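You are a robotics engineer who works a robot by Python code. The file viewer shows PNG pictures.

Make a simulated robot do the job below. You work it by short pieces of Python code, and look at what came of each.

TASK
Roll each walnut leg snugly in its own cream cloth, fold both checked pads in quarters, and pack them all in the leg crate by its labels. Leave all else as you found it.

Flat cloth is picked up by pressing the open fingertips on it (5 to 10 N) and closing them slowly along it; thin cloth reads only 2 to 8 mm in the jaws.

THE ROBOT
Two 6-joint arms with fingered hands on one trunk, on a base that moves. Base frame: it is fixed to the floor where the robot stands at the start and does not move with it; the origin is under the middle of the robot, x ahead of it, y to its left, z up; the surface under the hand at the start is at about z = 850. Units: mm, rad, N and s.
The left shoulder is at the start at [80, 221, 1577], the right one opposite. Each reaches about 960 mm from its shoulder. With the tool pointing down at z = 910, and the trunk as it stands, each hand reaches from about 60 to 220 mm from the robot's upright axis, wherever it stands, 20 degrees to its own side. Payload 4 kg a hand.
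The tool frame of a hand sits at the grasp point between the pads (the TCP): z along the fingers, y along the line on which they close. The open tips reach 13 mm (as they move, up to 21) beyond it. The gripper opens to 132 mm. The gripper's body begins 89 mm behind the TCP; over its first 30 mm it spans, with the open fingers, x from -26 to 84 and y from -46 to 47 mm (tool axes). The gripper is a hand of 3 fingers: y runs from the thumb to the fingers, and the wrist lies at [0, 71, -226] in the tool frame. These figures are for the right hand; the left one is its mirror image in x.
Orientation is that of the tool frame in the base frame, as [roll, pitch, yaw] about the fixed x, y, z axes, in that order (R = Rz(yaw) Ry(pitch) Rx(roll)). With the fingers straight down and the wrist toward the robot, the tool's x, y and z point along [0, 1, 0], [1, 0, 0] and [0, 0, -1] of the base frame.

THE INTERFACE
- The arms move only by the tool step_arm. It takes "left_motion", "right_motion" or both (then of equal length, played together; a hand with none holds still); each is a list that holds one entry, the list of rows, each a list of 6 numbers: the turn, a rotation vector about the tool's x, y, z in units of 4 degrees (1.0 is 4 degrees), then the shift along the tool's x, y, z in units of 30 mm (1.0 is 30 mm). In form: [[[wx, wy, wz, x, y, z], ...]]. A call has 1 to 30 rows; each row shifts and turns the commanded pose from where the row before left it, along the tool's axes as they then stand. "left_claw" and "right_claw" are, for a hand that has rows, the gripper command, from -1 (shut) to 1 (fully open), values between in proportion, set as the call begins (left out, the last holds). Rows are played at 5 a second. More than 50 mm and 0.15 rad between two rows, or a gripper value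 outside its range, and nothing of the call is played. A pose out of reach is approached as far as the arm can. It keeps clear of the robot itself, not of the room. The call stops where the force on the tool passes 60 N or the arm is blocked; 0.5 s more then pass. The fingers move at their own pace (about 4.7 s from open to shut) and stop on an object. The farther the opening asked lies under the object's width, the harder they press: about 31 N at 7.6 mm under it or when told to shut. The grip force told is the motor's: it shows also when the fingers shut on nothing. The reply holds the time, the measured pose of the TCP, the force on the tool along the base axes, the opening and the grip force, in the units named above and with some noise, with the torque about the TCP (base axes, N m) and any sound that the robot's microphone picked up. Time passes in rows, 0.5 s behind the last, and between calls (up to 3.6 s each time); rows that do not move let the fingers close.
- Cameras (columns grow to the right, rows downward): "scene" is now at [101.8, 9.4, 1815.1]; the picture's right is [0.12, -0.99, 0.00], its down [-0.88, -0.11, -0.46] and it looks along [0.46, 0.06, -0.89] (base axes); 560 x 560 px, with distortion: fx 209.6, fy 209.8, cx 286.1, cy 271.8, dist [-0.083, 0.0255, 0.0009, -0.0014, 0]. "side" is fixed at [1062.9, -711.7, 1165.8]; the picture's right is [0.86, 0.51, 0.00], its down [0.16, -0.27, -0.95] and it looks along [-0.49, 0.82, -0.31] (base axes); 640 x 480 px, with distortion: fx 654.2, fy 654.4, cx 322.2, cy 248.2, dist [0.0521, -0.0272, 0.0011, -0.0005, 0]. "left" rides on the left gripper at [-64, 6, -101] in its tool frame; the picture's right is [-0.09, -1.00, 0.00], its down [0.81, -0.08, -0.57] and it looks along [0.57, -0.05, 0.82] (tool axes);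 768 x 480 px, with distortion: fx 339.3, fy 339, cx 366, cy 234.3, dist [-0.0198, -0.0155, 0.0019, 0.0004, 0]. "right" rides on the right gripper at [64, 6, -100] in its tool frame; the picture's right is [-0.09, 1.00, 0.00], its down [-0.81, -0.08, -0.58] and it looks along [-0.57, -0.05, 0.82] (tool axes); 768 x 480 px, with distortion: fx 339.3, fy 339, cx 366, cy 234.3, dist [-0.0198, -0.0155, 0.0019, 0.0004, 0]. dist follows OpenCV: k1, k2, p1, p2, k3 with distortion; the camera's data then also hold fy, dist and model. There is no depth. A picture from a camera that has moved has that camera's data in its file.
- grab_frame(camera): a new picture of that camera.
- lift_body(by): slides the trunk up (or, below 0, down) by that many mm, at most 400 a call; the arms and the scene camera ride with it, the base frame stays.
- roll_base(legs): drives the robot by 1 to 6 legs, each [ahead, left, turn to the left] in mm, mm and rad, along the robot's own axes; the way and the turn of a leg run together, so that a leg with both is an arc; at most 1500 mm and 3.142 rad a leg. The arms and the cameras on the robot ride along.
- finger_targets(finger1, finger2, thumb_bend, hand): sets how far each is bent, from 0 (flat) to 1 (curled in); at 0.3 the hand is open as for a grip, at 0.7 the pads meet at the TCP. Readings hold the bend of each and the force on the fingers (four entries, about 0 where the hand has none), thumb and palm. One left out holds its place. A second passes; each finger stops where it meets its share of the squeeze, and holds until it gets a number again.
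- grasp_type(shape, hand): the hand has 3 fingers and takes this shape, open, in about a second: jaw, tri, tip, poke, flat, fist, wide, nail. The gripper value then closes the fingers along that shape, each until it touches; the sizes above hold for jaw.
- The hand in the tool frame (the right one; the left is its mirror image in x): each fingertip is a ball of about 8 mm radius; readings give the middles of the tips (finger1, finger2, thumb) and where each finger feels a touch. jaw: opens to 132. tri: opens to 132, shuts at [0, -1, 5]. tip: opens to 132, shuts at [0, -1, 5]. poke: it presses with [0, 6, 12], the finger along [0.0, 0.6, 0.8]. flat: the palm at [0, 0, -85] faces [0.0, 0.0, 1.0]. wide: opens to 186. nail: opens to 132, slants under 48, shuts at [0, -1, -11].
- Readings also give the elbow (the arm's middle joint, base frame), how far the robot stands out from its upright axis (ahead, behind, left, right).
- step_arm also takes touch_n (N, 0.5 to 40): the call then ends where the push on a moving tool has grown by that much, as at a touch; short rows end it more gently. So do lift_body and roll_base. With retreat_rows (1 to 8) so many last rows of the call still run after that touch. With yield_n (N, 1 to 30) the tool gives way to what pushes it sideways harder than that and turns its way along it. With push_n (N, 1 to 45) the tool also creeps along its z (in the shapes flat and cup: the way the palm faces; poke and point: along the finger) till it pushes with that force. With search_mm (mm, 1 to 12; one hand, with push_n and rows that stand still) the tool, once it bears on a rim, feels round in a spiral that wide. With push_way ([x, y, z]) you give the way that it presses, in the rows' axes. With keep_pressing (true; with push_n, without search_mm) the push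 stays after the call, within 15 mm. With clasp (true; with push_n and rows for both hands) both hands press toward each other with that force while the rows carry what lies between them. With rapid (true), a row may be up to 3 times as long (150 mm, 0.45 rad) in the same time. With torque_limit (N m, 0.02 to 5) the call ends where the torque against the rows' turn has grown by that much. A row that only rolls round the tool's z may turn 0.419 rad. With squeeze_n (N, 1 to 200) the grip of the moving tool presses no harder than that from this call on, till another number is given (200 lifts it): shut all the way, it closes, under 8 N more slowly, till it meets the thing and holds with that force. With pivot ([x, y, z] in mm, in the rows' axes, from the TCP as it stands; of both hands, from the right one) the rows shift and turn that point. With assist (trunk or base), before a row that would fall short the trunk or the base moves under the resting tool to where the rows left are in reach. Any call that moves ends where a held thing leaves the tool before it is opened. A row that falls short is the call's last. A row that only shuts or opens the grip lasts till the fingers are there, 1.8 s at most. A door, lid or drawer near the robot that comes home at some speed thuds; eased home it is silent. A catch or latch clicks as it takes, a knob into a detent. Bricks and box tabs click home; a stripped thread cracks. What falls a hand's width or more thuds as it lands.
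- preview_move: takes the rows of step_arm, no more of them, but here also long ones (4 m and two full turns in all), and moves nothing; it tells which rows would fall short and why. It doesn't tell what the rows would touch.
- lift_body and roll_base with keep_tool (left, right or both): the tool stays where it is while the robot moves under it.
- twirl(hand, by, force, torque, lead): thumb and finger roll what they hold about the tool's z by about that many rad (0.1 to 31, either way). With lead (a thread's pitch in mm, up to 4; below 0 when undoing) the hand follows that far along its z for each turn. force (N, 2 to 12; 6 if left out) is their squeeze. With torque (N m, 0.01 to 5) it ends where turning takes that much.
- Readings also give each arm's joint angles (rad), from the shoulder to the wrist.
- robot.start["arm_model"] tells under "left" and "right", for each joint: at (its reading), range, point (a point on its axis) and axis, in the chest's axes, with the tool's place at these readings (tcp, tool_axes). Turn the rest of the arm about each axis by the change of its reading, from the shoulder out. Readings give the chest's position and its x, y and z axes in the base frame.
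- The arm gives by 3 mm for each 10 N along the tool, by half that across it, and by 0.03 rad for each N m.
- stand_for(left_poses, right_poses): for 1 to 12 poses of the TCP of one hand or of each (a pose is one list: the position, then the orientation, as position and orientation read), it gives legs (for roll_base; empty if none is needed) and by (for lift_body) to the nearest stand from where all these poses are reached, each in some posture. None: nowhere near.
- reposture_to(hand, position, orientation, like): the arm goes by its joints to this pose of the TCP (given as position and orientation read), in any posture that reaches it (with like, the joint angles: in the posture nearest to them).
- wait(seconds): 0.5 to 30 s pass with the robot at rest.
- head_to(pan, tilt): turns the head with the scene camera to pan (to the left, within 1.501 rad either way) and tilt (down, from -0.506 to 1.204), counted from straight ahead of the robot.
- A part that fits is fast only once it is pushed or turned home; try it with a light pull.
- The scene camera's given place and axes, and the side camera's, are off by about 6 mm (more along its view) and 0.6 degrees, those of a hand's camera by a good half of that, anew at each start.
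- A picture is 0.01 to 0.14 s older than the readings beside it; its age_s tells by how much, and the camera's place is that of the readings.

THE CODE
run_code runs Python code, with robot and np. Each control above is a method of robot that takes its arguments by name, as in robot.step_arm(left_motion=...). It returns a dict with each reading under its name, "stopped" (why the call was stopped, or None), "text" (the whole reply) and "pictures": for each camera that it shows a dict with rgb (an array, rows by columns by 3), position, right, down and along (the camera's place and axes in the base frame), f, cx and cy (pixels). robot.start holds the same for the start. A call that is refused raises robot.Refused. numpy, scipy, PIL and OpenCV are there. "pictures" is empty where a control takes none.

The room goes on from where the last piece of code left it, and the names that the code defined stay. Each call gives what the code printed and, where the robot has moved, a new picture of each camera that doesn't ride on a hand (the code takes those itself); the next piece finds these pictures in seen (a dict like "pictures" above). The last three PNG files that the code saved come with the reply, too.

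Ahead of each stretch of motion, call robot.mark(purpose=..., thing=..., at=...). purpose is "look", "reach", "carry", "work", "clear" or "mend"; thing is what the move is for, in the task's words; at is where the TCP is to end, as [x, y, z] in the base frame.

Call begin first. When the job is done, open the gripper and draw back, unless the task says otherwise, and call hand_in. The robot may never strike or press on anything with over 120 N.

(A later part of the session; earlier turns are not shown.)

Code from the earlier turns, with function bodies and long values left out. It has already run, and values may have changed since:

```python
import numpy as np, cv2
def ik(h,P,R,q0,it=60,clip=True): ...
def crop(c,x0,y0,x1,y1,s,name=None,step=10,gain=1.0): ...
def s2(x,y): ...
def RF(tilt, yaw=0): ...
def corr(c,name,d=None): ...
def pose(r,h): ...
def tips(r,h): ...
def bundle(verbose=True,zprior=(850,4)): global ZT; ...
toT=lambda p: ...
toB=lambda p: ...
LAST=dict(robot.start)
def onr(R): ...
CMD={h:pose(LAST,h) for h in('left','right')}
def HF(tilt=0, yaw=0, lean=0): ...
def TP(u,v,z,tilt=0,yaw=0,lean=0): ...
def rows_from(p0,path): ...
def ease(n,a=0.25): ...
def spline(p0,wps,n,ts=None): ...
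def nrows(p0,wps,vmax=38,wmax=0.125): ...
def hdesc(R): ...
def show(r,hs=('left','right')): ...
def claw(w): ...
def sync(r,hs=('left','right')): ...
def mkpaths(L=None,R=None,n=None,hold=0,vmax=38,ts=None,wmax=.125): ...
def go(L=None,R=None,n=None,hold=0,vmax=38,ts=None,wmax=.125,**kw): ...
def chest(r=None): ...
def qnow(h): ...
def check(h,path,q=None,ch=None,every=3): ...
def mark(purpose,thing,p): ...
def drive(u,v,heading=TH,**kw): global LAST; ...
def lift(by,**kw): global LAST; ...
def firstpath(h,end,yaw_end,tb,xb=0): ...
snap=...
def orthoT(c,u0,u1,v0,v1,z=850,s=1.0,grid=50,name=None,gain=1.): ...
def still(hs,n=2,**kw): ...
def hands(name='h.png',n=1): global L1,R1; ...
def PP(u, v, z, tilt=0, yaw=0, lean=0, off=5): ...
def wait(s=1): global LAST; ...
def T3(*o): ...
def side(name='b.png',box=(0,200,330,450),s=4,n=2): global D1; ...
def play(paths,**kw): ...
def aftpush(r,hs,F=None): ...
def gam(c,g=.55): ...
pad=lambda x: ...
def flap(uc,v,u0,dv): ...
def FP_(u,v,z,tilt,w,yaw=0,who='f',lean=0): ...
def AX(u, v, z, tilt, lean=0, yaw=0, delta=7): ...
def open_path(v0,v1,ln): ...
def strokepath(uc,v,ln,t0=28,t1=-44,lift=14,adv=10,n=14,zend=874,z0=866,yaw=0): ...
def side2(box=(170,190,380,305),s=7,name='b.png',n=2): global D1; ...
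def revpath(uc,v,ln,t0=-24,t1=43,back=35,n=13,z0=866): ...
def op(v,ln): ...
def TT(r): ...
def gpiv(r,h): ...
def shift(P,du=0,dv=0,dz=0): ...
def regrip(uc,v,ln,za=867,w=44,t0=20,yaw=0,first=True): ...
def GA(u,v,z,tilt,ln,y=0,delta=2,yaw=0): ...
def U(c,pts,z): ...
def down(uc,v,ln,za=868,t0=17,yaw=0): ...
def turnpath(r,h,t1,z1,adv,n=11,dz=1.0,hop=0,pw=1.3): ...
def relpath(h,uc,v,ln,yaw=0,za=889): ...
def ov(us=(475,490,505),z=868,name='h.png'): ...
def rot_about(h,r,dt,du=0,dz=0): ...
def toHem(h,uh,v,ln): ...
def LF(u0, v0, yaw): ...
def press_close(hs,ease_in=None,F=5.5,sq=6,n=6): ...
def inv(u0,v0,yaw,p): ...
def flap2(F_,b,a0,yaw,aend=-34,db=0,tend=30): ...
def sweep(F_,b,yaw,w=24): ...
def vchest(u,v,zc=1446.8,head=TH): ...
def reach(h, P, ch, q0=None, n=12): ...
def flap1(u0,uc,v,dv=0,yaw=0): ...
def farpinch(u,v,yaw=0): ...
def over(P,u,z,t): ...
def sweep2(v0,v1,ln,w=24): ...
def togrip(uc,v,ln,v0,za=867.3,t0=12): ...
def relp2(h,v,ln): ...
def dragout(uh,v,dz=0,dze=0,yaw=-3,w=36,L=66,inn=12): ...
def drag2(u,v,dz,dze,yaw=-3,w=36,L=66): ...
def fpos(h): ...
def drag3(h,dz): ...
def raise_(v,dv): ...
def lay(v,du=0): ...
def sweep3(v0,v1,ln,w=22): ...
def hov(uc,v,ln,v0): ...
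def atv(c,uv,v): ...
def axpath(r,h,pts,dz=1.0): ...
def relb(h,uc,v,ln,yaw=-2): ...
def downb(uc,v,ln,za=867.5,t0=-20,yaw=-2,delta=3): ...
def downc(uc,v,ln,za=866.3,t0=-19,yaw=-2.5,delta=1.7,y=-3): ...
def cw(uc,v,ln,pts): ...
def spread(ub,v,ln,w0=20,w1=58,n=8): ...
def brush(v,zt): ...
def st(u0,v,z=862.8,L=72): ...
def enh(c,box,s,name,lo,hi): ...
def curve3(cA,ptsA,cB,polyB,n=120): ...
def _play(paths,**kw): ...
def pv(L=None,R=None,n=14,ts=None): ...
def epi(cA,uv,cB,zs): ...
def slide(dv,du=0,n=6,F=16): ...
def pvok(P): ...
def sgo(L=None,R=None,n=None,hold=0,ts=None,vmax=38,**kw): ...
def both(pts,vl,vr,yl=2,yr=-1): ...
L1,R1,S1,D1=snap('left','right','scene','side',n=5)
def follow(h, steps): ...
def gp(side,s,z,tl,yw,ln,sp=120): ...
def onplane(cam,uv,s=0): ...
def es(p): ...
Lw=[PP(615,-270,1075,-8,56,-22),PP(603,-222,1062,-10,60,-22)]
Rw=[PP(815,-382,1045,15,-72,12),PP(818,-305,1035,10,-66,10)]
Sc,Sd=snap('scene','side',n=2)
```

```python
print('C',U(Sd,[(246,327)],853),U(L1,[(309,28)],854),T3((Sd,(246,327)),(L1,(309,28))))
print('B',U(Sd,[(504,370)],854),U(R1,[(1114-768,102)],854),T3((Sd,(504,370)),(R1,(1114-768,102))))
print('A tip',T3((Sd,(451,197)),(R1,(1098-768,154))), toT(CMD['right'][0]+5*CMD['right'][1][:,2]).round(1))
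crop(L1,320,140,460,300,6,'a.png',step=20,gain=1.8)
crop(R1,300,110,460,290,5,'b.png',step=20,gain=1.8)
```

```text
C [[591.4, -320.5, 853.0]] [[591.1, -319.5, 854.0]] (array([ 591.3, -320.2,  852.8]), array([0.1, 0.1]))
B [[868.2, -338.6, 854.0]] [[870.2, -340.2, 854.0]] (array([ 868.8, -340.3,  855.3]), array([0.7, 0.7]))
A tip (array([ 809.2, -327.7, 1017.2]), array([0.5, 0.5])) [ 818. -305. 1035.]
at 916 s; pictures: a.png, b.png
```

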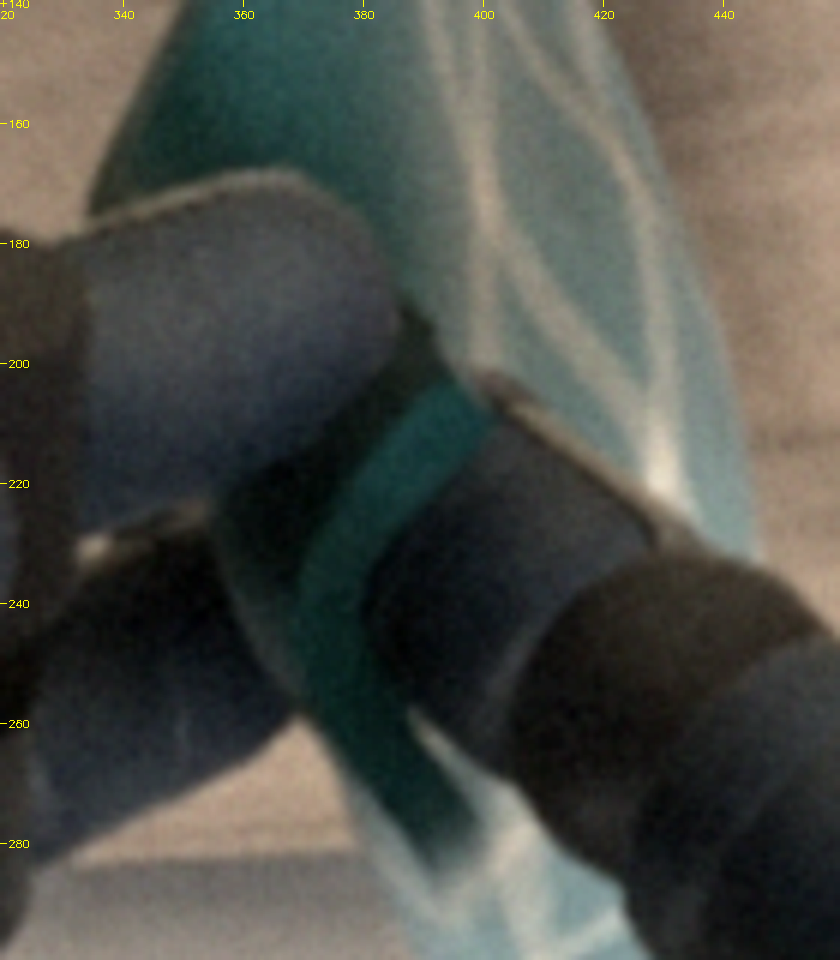

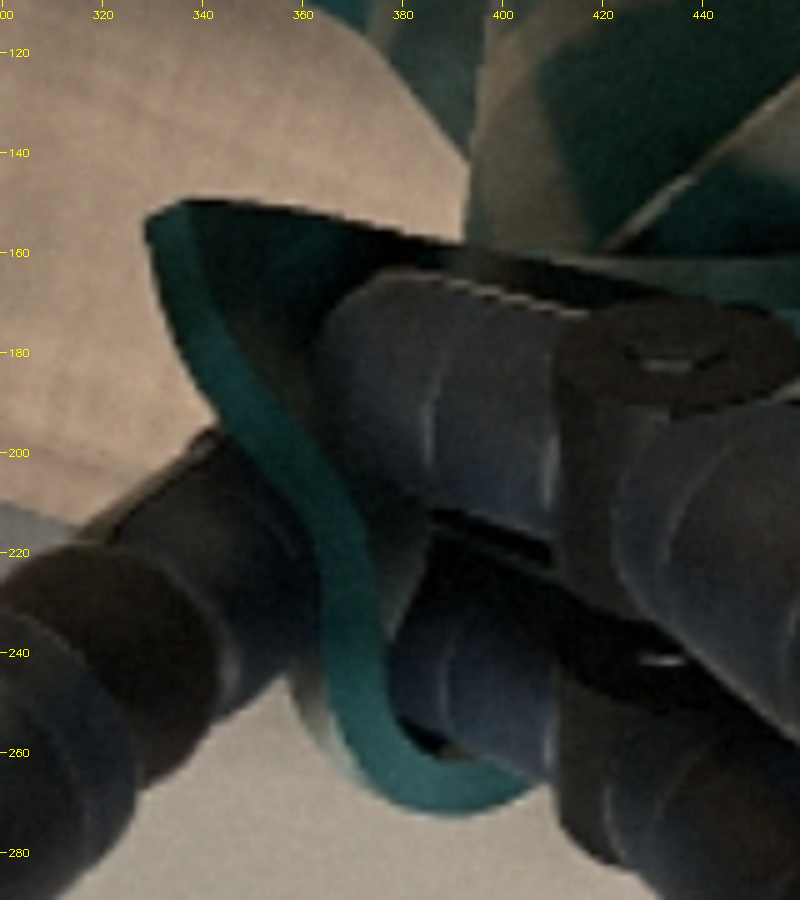

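```python
def followb(h,steps):
    # steps: (pose, base u, base v, chest z)
    q=qnow(h); c0,A0=chest(); p0=CMD[h]; x,y,a=LAST['robot x, y, heading']; b0=toT([x,y,0]); cur=np.array([b0[0],b0[1],c0[2]]); st=cur.copy(); out=[]
    for P,bu,bv,zc in steps:
        S=spline(p0,[P],10); tg=np.array([bu,bv,zc],float)
        for i,(Pi,Ri) in enumerate(S):
            k=cur+(tg-cur)*(i+1)/10; cc=c0+toB(k-st)
            q,er=ik(h,A0@(Pi-cc),A0@Ri,q)
        out.append((q.round(2).tolist(),round(float(er),3))); p0=P; cur=tg
    for x in out: print('   ',x)
for bv in(-442,-320):
    print('base',bv)
    followb('right',[(CMD['right'],191,bv,1454),(PP(835,-255,975,10,-55,8),191,bv,1454),(PP(850,-305,878,0,-38,8),191,bv,1454),(PP(865,-330,930,0,-38,8),191,bv,1454),(PP(862,-262,866,10,-4,0),191,bv,1454),(PP(600,-250,885,35,-4,0),191,bv,1454)])
    print()
    followb('left',[(CMD['left'],191,bv,1454),(PP(605,-215,990,0,68,-20),191,bv,1454),(PP(606,-305,872,25,72,-15),191,bv,1454)])
```

```text
base -442
    ([-0.75, 0.82, 0.92, -0.9, -1.83, -1.36], 0.0)
    ([-0.78, 1.05, 0.31, -0.88, -1.48, -1.18], 0.02)
    ([-0.67, 1.17, 0.15, -0.85, -1.01, 3.0], 1.862)
    ([-0.59, 0.99, 0.51, -0.66, -1.15, 3.0], 1.828)
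    ([-0.75, 0.94, 0.35, -0.86, -0.72, 3.0], 1.357)
    ([-1.28, 0.55, 0.92, -1.32, -1.33, 3.0], 1.834)

    ([0.07, -0.19, 2.51, -0.24, -1.72, -2.17], 0.0)
    ([-0.13, -0.33, 2.36, -0.59, -1.52, -1.83], 0.0)
    ([-0.75, -0.13, 1.72, -1.14, -1.86, -1.17], 0.0)
base -320
    ([-0.6, 0.57, 1.37, -0.93, -1.83, -1.61], 0.0)
    ([-0.64, 0.63, 1.09, -0.88, -1.6, -1.56], 0.0)
    ([-0.46, 0.53, 1.03, -0.62, -1.18, -1.83], 0.0)
    ([-0.41, 0.53, 1.18, -0.57, -1.27, -1.96], 0.0)
    ([-0.53, 0.53, 0.95, -0.64, -0.81, -2.25], 0.0)
    ([-1.14, -0.12, 1.68, -1.3, -1.22, -1.65], 0.0)

    ([-0.41, -0.13, 2.46, -0.5, -1.85, -1.84], 0.0)
    ([-0.58, -0.2, 2.26, -0.77, -1.79, -1.54], 0.0)
    ([-0.96, 0.12, 1.45, -1.09, -2.01, -1.04], 0.044)
at 916 s; pictures: none, as the robot has not moved
```

```python
Lw=[PP(604,-192,1012,-5,64,-22),PP(606,-200,972,5,66,-24),PP(607,-245,940,14,66,-25)]
Rw=[PP(828,-245,990,8,-58,8),PP(836,-235,958,5,-48,8),PP(842,-268,932,2,-40,8)]
mark('work','teal checked pad',Lw[-1])
r=drive(191,-332,keep_tool='both')
r=sgo(Lw,Rw,n=12,hold=1)
hands('h.png',2)
Sc,Sd=snap('scene','side',n=2)
crop(Sd,200,100,560,420,3,'d.png',step=50,gain=1.6)
```

```text
base [ 196.26 -331.  ] 0.223
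t 918.3 stopped None
  left [ 602.4 -218.6 1065.9] tilt,yaw,lean [-11.   59.9 -22.1] err [0. 0. 0.] F [ 3.1 -0.9 -2.8] w 0.0 g 10.4 ff [0.0, 0.0, 0.0, 0.1, 0.0, 0.0]
  right [ 816.5 -303.4 1039.1] tilt,yaw,lean [ 10.4 -66.3   9.9] err [0. 0. 0.] F [-3.2  0.5  2.1] w 0.0 g 12.4 ff [0.1, 0.0, 0.0, 0.0, 0.0, 0.1]
t 921.2 stopped None
  left [ 605.3 -243.5  945.2] tilt,yaw,lean [ 15.3  65.9 -24.9] err [0.7 1.8 0.8] F [ 2.8  0.3 -1.7] w 0.0 g 10.0 ff [0.0, 0.0, 0.1, 0.0, 0.1, 0.0]
  right [ 840.8 -268.5  937.6] tilt,yaw,lean [  2.1 -40.    7.9] err [-0.6 -0.1  0.7] F [-2.8  0.1  1.6] w 0.0 g 12.1 ff [0.0, 0.1, 0.0, 0.1, 0.0, 0.0]
   ["left joints allow a turn about the tool's z of: [1.571, 0.0]", "right joints allow a turn about the tool's z of: [0.0, -1.047]"]
at 921 s; pictures: scene, side, h.png, d.png
```

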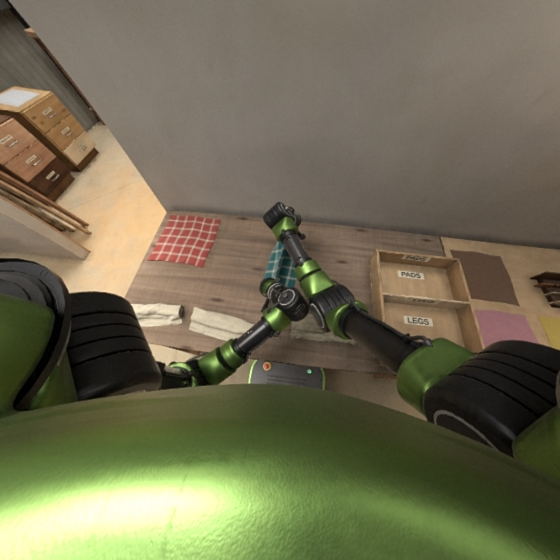

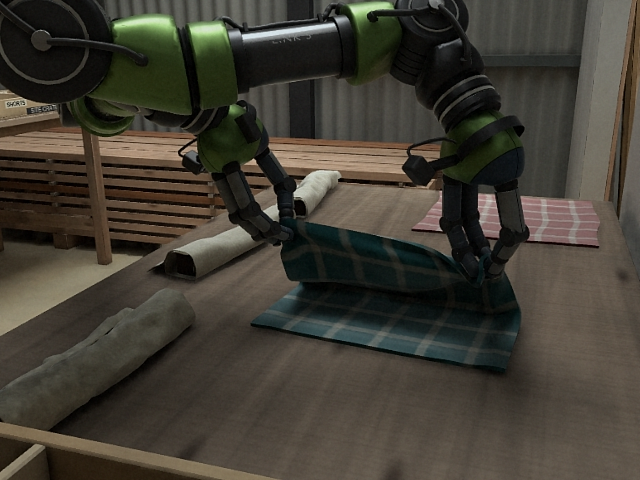

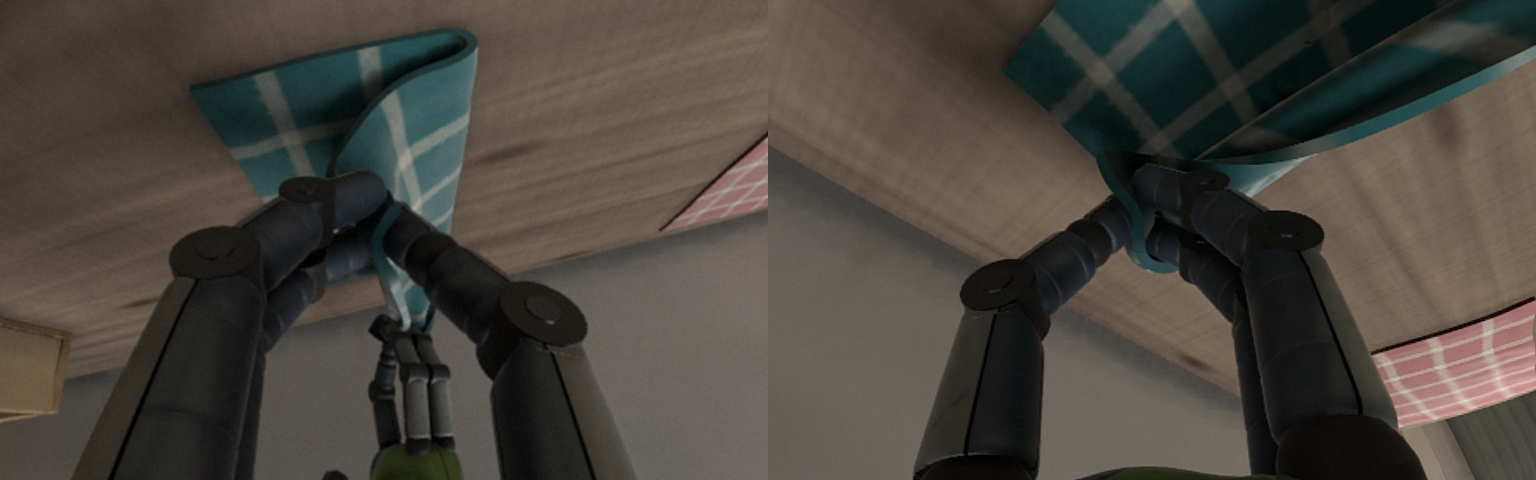

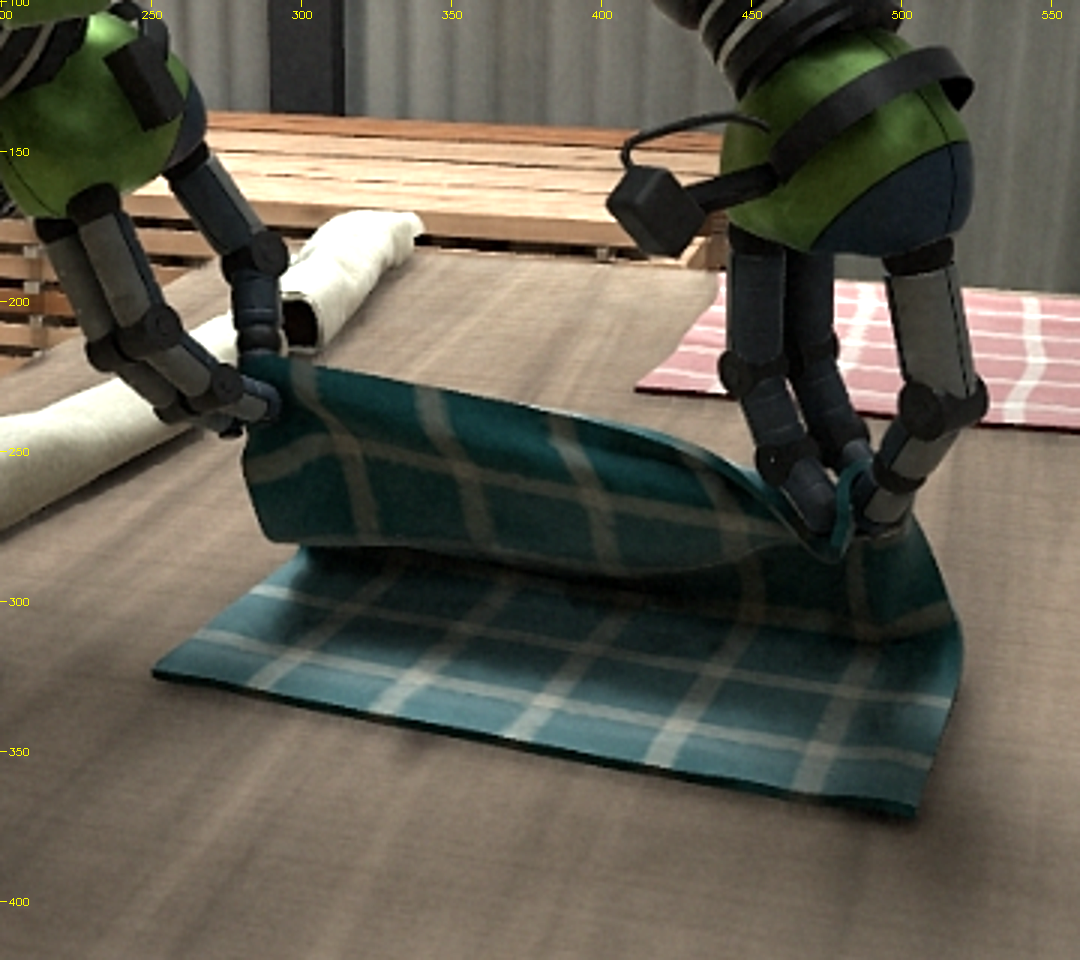

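```python
print('C',T3((Sd,(250.5,323.5)),(L1,(192,88))))
print('B',T3((Sd,(504.5,370)),(R1,(1003-768,70))))
print('spine L',U(L1,[(477,40)],862),'lower edge',U(L1,[(440,32),(370,45)],854))
print(qnow('left').round(2),qnow('right').round(2))
for tl,yw,ln in[(25,66,-25),(35,60,-25),(30,66,-32),(35,55,-20)]:
    pv([PP(607,-290,905,tl,yw,ln),PP(607,-305,872,tl,yw,ln)],[PP(848,-300,905,0,-30,8),PP(850,-310,882,0,-25,8)],n=8)
```

```text
C (array([ 592.8, -310.7,  853.2]), array([0.3, 0.3]))
B (array([ 869.4, -338.2,  854.3]), array([0.8, 0.8]))
spine L [[609.6, -178.5, 862.0]] lower edge [[605.7, -193.2, 854.0], [601.1, -225.7, 854.0]]
[-0.8  -0.23  2.05 -1.04 -1.78 -1.22] [-0.57  0.56  1.12 -0.67 -1.36 -1.79]
   ['left hand would fall short: row 1, 2, 3, 4, 5 (row 1: the arm would meet the other arm; short by 4.0 mm and 0.017 rad; another posture of the arm reaches the last pose; with assist the robot looks for a place from which the rows are in reach)']
   ['left hand would fall short: row 2, 3, 4, 5, 6, 8 (row 2: the arm would meet the other arm; short by 8.0 mm and 0.052 rad; another posture of the arm reaches the last pose; with assist the robot looks for a place from which the rows are in reach)']
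   ['left hand would fall short: row 1, 2, 3, 4, 5, 7 (row 1: the arm would meet the other arm; short by 3.0 mm and 0.017 rad; another posture of the arm reaches the last pose; with assist the robot looks for a place from which the rows are in reach)']
   ['left hand would fall short: row 2, 3, 4, 5, 6, 7, 8 (row 2: the arm would meet the other arm; short by 8.0 mm and 0.052 rad; another posture of the arm reaches the last pose; with assist the robot looks for a place from which the rows are in reach)']
at 921 s; pictures: scene, side
```

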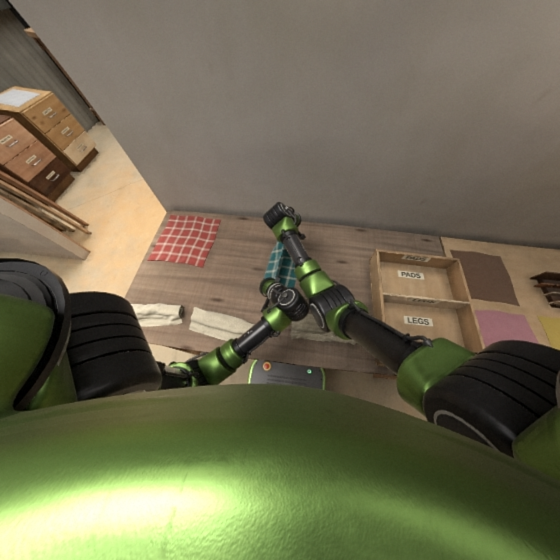

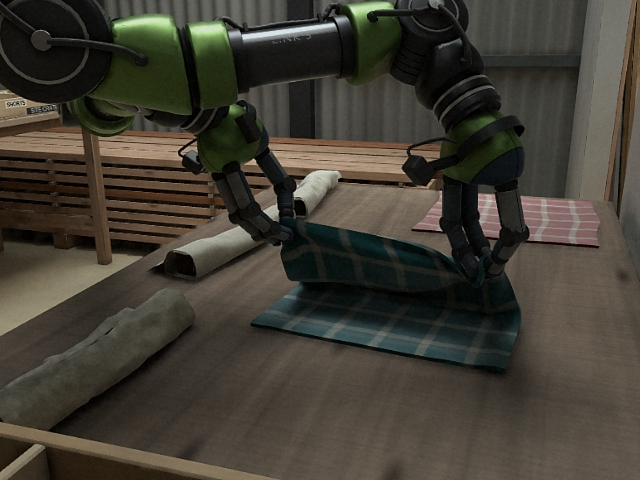

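```python
def pvs(L,R,n=8,ts=None):
    P=mkpaths(L,R,n,ts=ts); a={h+'_motion':[rows_from(CMD[h],p)] for h,p in P.items()}
    t=robot.preview_move(**a)['text']; return ' | '.join(l[:130] for l in t.split('\n') if 'fingertips' not in l)
for tl,yw,ln in[(20,55,-25),(10,60,-25),(15,45,-25),(25,40,-25),(15,60,-38),(25,45,-35)]:
    for rz in(884,):
        print(tl,yw,ln,rz,pvs([PP(607,-272,895,tl,yw,ln),PP(607,-298,872,tl,yw,ln)],[PP(848,-290,920,0,-35,8),PP(850,-308,rz,0,-30,8)]))
```

```text
20 55 -25 884 every row is in reach
10 60 -25 884 every row is in reach
15 45 -25 884 every row is in reach
25 40 -25 884 every row is in reach
15 60 -38 884 every row is in reach
25 45 -35 884 every row is in reach
at 921 s; pictures: scene, side
```

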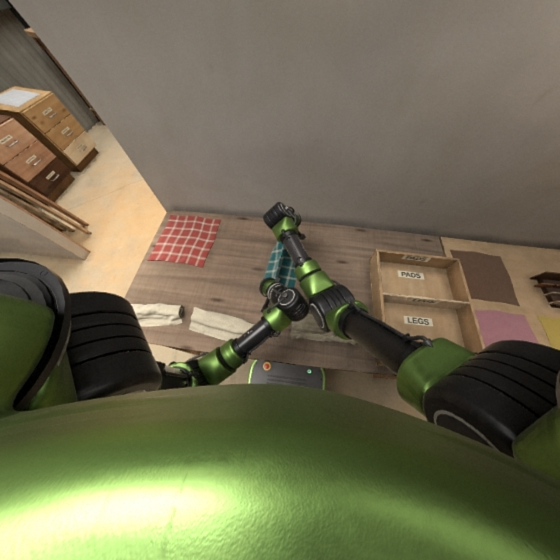

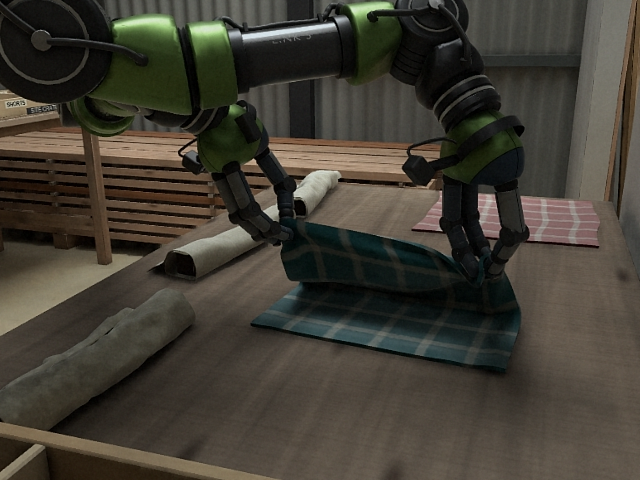

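```python
Lw=[PP(607,-280,900,20,56,-25),PP(607,-303,875,24,50,-25)]
Rw=[PP(846,-295,918,0,-34,8),PP(850,-309,884,0,-27,8)]
mark('work','teal checked pad',Lw[-1])
r=sgo(Lw,Rw,n=9,hold=1)
hands('h.png',2)
Sc,Sd=snap('scene','side',n=2)
crop(Sd,200,140,560,420,3,'d.png',step=50,gain=1.6)
```

```text
t 923.7 stopped None
  left [ 605.1 -302.2  881.1] tilt,yaw,lean [ 26.   50.2 -25.2] err [0.9 1.1 2. ] F [ 4.8  1.2 -1.6] w 0.0 g 9.7 ff [0.0, 0.1, 0.1, 0.0, 0.0, 0.0]
  right [ 848.4 -311.   888.3] tilt,yaw,lean [ -0.2 -26.9   7.9] err [-1.3 -1.4 -0.7] F [-4.4 -0.8  1.4] w 0.0 g 11.8 ff [0.0, 0.0, 0.1, 0.1, 0.1, 0.0]
   ["left joints allow a turn about the tool's z of: [1.571, -0.349]", "right joints allow a turn about the tool's z of: [1.222, -0.698]"]
at 924 s; pictures: scene, side, h.png, d.png
```

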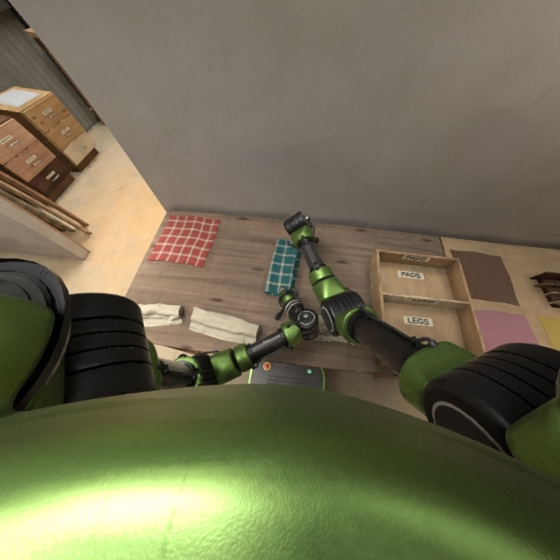

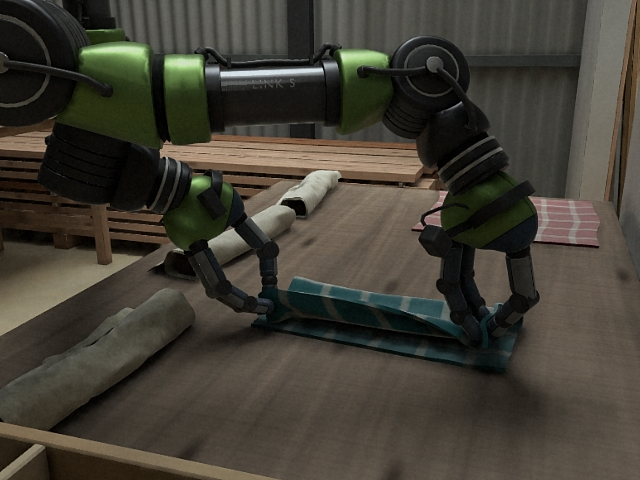

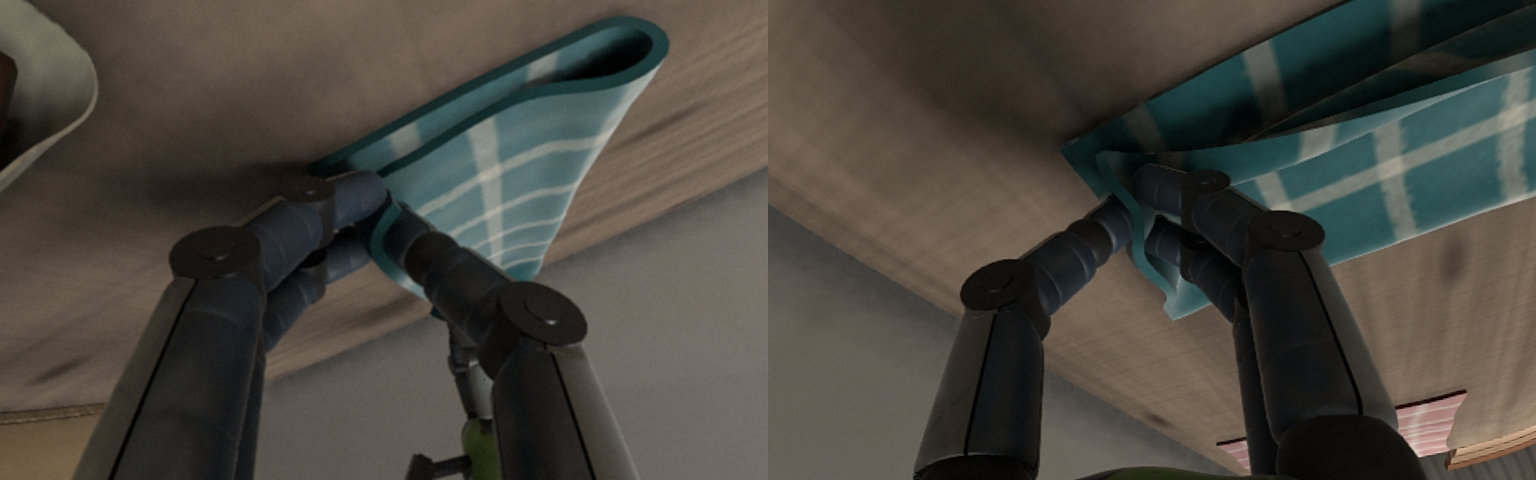

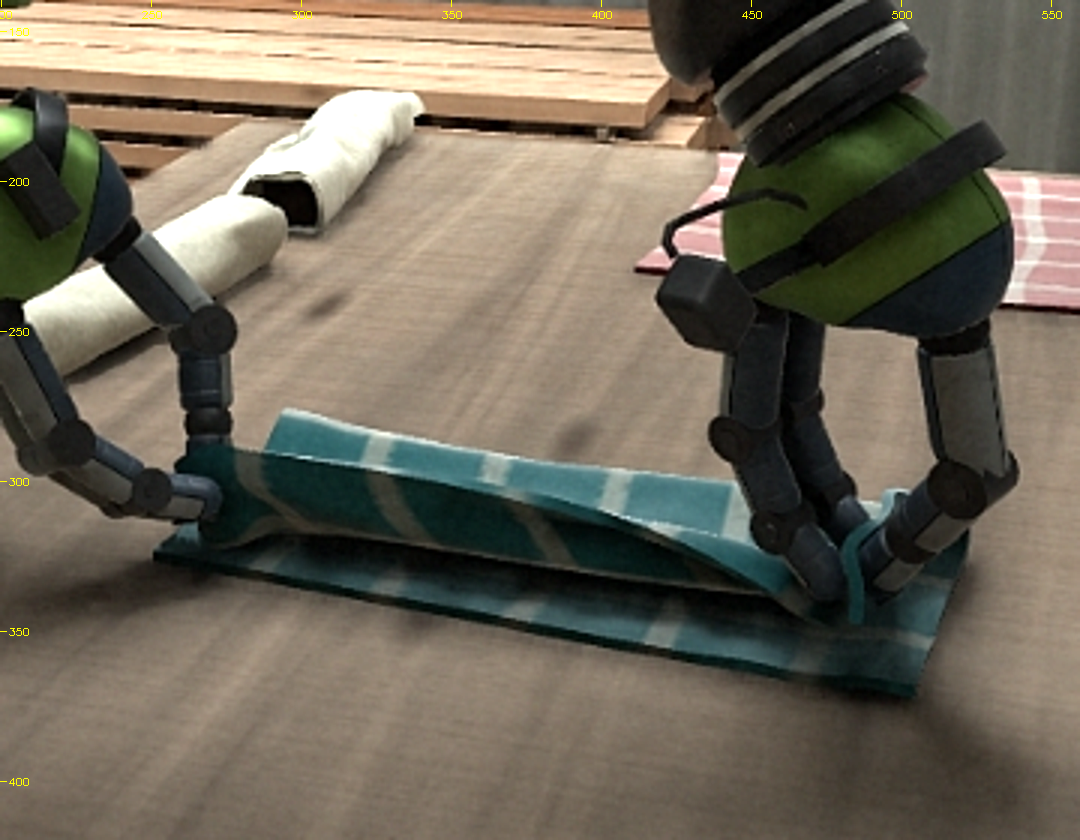

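```python
print('spine L',U(L1,[(668,42)],861),' spine R',T3((R1,(1173-768,316)),(Sd,(521,316))))
Lw=[PP(609,-304,874,24,50,-25),PP(605,-320,876,24,50,-25),PP(600,-335,890,20,50,-25)]
Rw=[PP(849,-311,881,0,-25,8),PP(858,-316,882,0,-22,8),PP(868,-321,897,0,-20,8)]
print(pvs(Lw,Rw,10))
mark('clear','teal checked pad',Lw[-1])
r=sgo(Lw,Rw,n=10,hold=1,ts=[0,1.2,2.2,3],lw=14,rw=20)
hands('h.png',2)
Sc,Sd=snap('scene','side',n=2)
crop(Sd,200,140,560,420,3,'d.png',step=50,gain=1.6)
```

```text
spine L [[620.7, -184.0, 861.0]]  spine R (array([ 881.1, -212.4,  860.9]), array([3.6, 3.6]))
every row is in reach
t 927.2 stopped None
  left [ 597.3 -333.6  896.1] tilt,yaw,lean [ 21.4  50.1 -25.1] err [-0.1  1.5  1.8] F [-0.2  0.2 -1.9] w 15.1 g 0.1 ff [0.0, 0.0, 0.0, 0.0, 0.1, 0.0]
  right [ 868.  -321.4  902.1] tilt,yaw,lean [  0.2 -20.1   8. ] err [0.2 0.2 0.1] F [-0.2 -0.2  0.8] w 21.8 g 0.1 ff [0.1, 0.0, 0.0, 0.0, 0.0, 0.0]
   ["left joints allow a turn about the tool's z of: [1.745, 0.0]", "right joints allow a turn about the tool's z of: [1.222, -0.524]"]
at 927 s; pictures: scene, side, h.png, d.png
```

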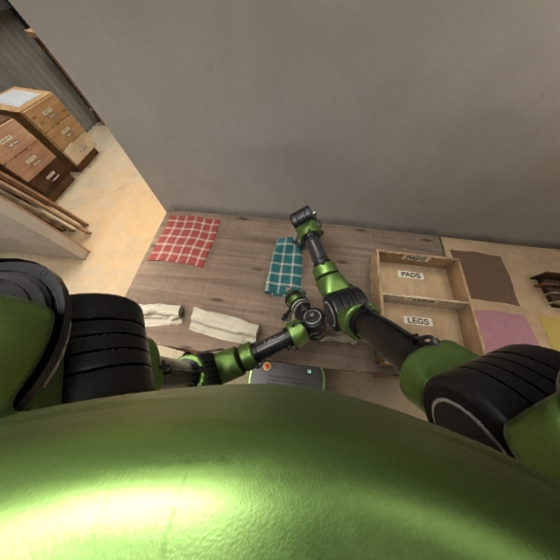

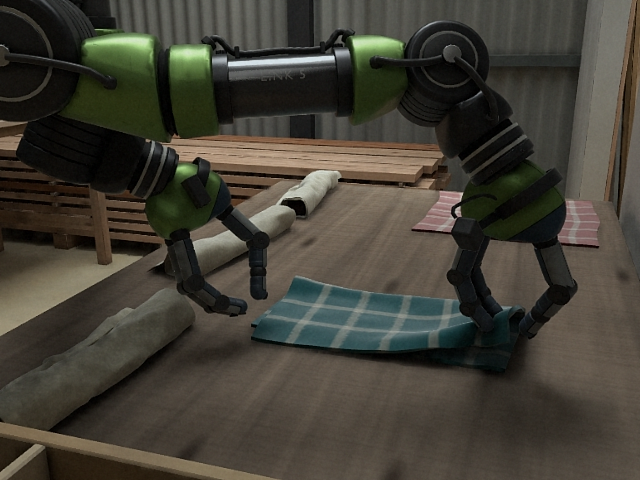

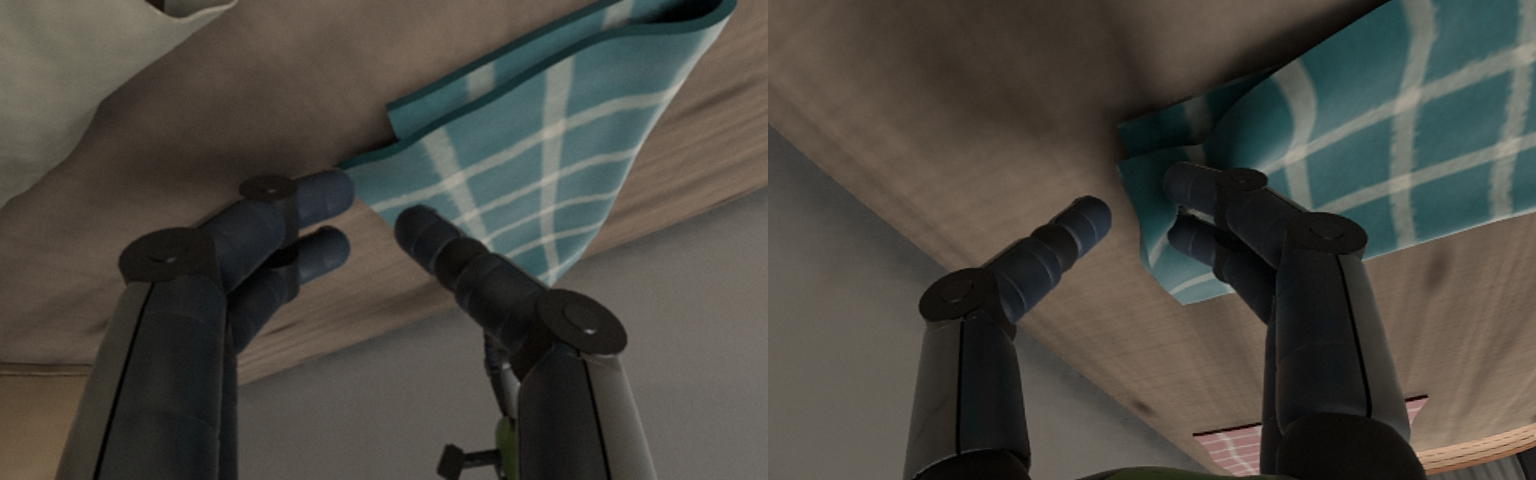

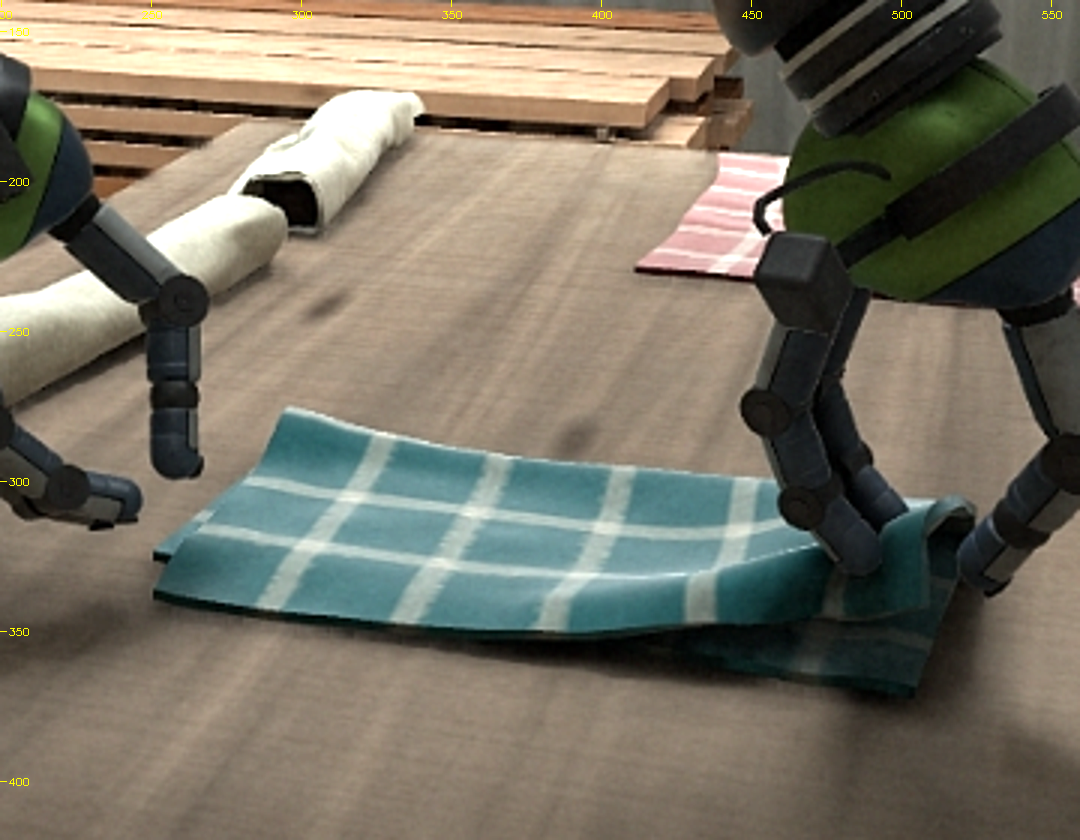

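```python
R1,=snap('right',n=6); Sd,=snap('side',n=6)
crop(R1,320,90,520,320,4.5,'a.png',step=20,gain=2.0)
crop(Sd,440,270,560,380,9,'b.png',step=20,gain=2.0)
print({k:np.round([toT(x) for x in v],1).tolist() for k,v in r.items() if 'fingertips' in k and 'right' in k})
```

```text
{'right_fingertips': [[15.1, 14.7, 4.6], [-7.7, 21.3, 4.5], [-4.3, -18.7, 4.3]]}
at 927 s; pictures: a.png, b.png
```

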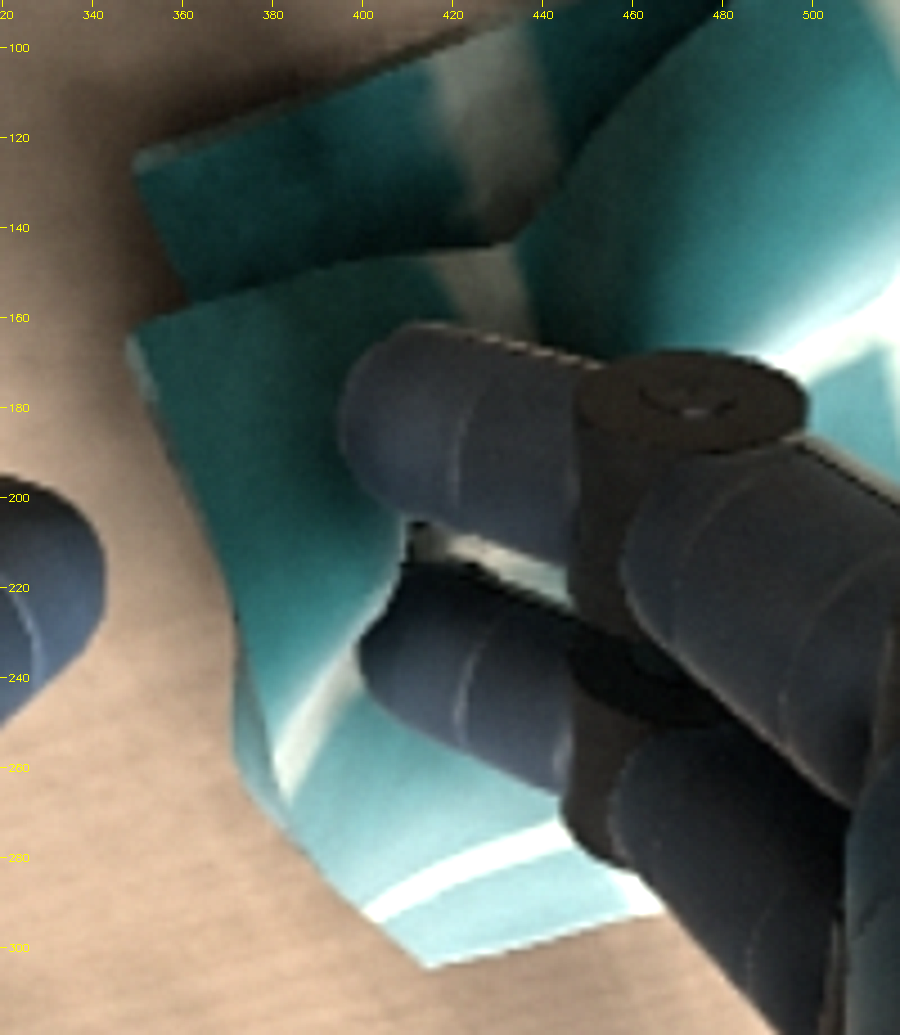

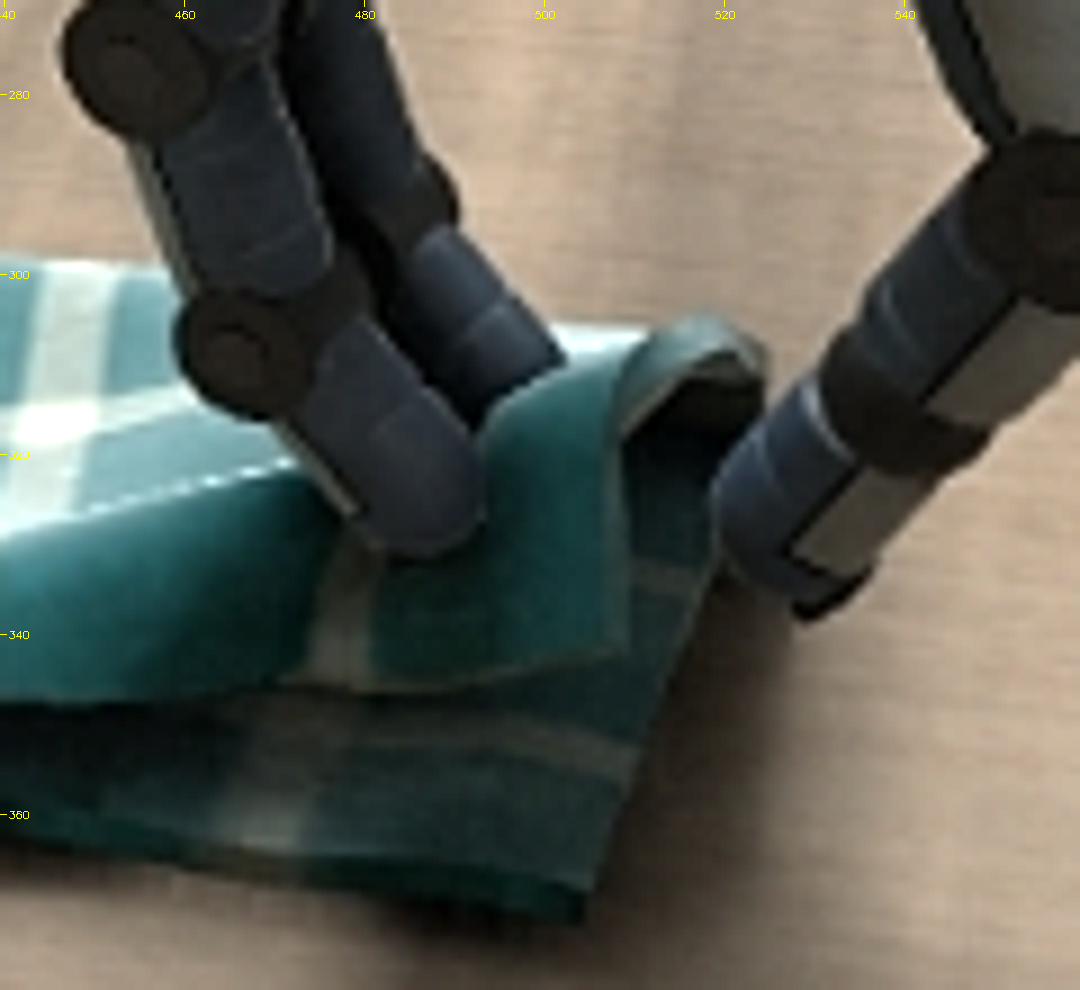

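```python
print('A tip',T3((R1,(349,163)),(Sd,(509,342))))
print('D tip',T3((L1,(333,168)),(Sd,(251,337))),'C',T3((L1,(388,104)),(Sd,(251,323))))
print([toT(CMD['right'][0]+CMD['right'][1]@np.array(x)).round(1).tolist() for x in r['right_fingertips']])
Rw=[PP(872,-330,876,-8,-18,6),PP(866,-326,884,-14,-18,6),PP(858,-320,900,-14,-18,6)]
print(pvs(None,Rw,9))
```

```text
A tip (array([ 870.3, -335.9,  882.3]), array([0.3, 0.3]))
D tip (array([ 608.3, -344.9,  854.6]), array([0., 0.])) C (array([ 593. , -311. ,  853.7]), array([0.2, 0.2]))
[[847.5, -325.7, 895.8], [854.2, -303.2, 899.2], [886.0, -327.6, 897.7]]
every row is in reach
at 927 s; pictures: scene, side
```

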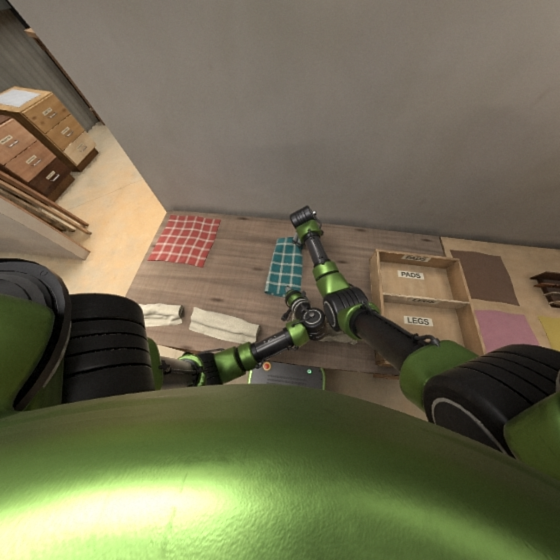

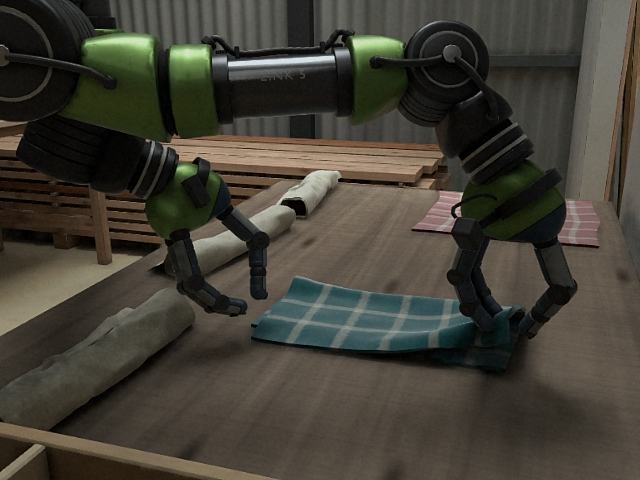

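```python
L1,=snap('left',n=4)
a=orthoT(L1,560,900,-400,-150,857,3,20,'a.png',1.3)
b=orthoT(Sd,560,900,-400,-150,857,3,20,'b.png',1.6)
```

```text
at 927 s; pictures: a.png, b.png
```

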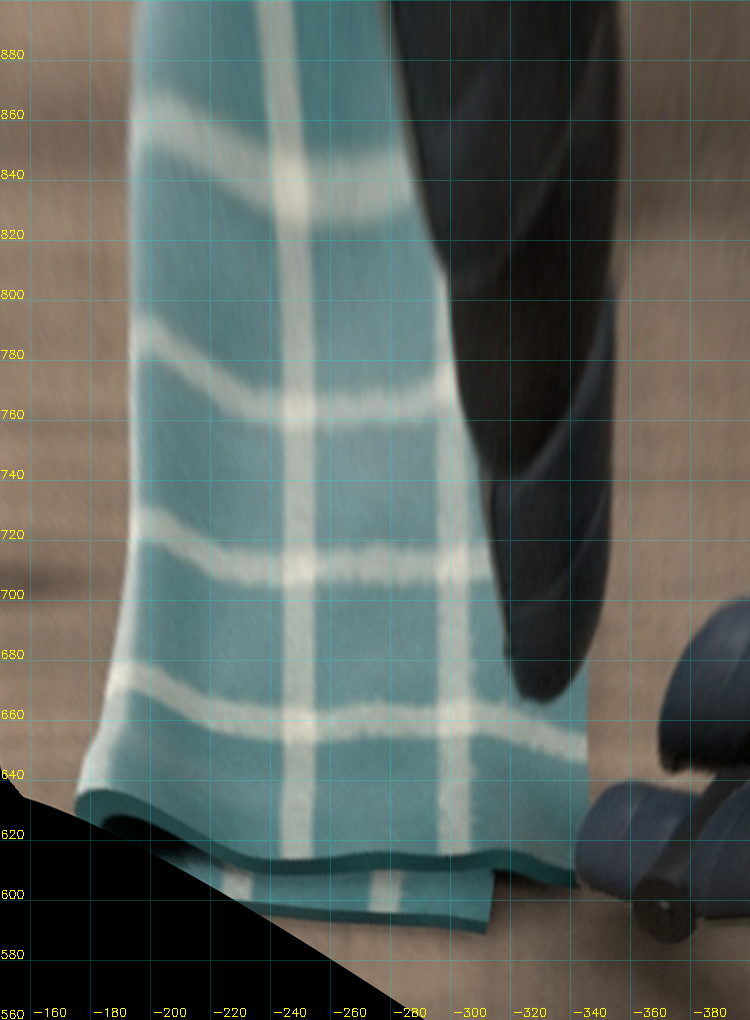

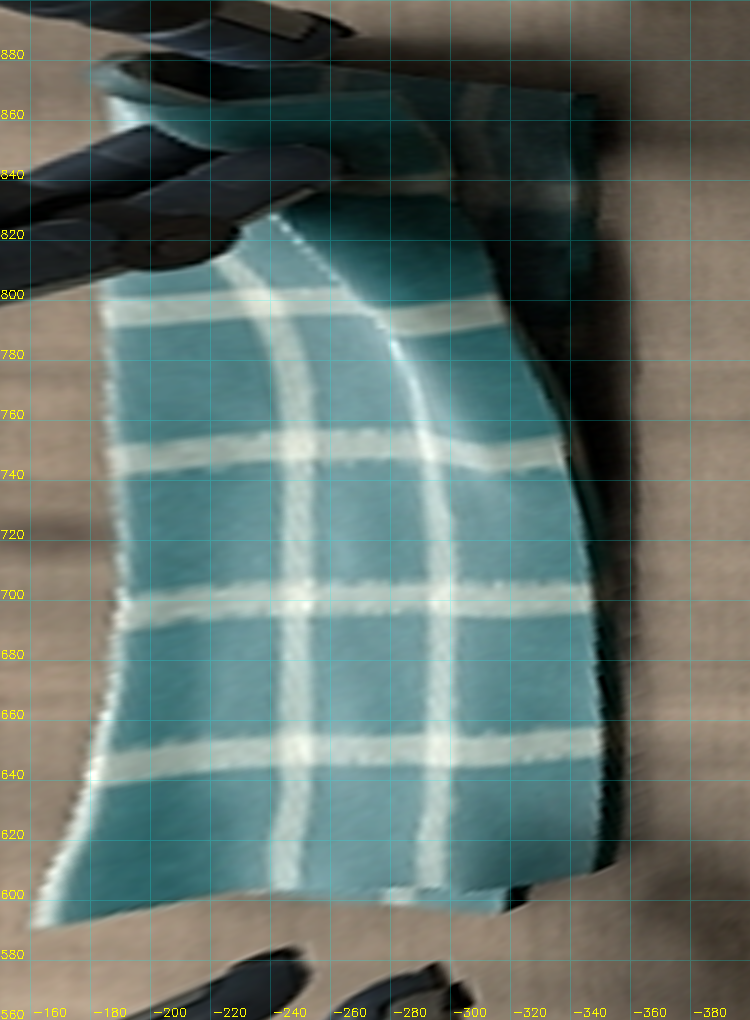

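```python
Rw=[PP(862,-312,882,-3,-19,3),PP(860,-308,871,-5,-18,0)]
Lw=[PP(606,-335,895,14,22,-12),FP_(595,-334,872,9,20,-2,'f',-2)]
print(pvs(Lw,Rw,10))
print(pvs([Lw[0],Lw[1],PP(603,-315,925,20,0,-5),PP(602,-301,874,28,-4,-5)],Rw[:1]*3+Rw[1:],20))
```

```text
every row is in reach
every row is in reach
at 927 s; pictures: scene, side
```

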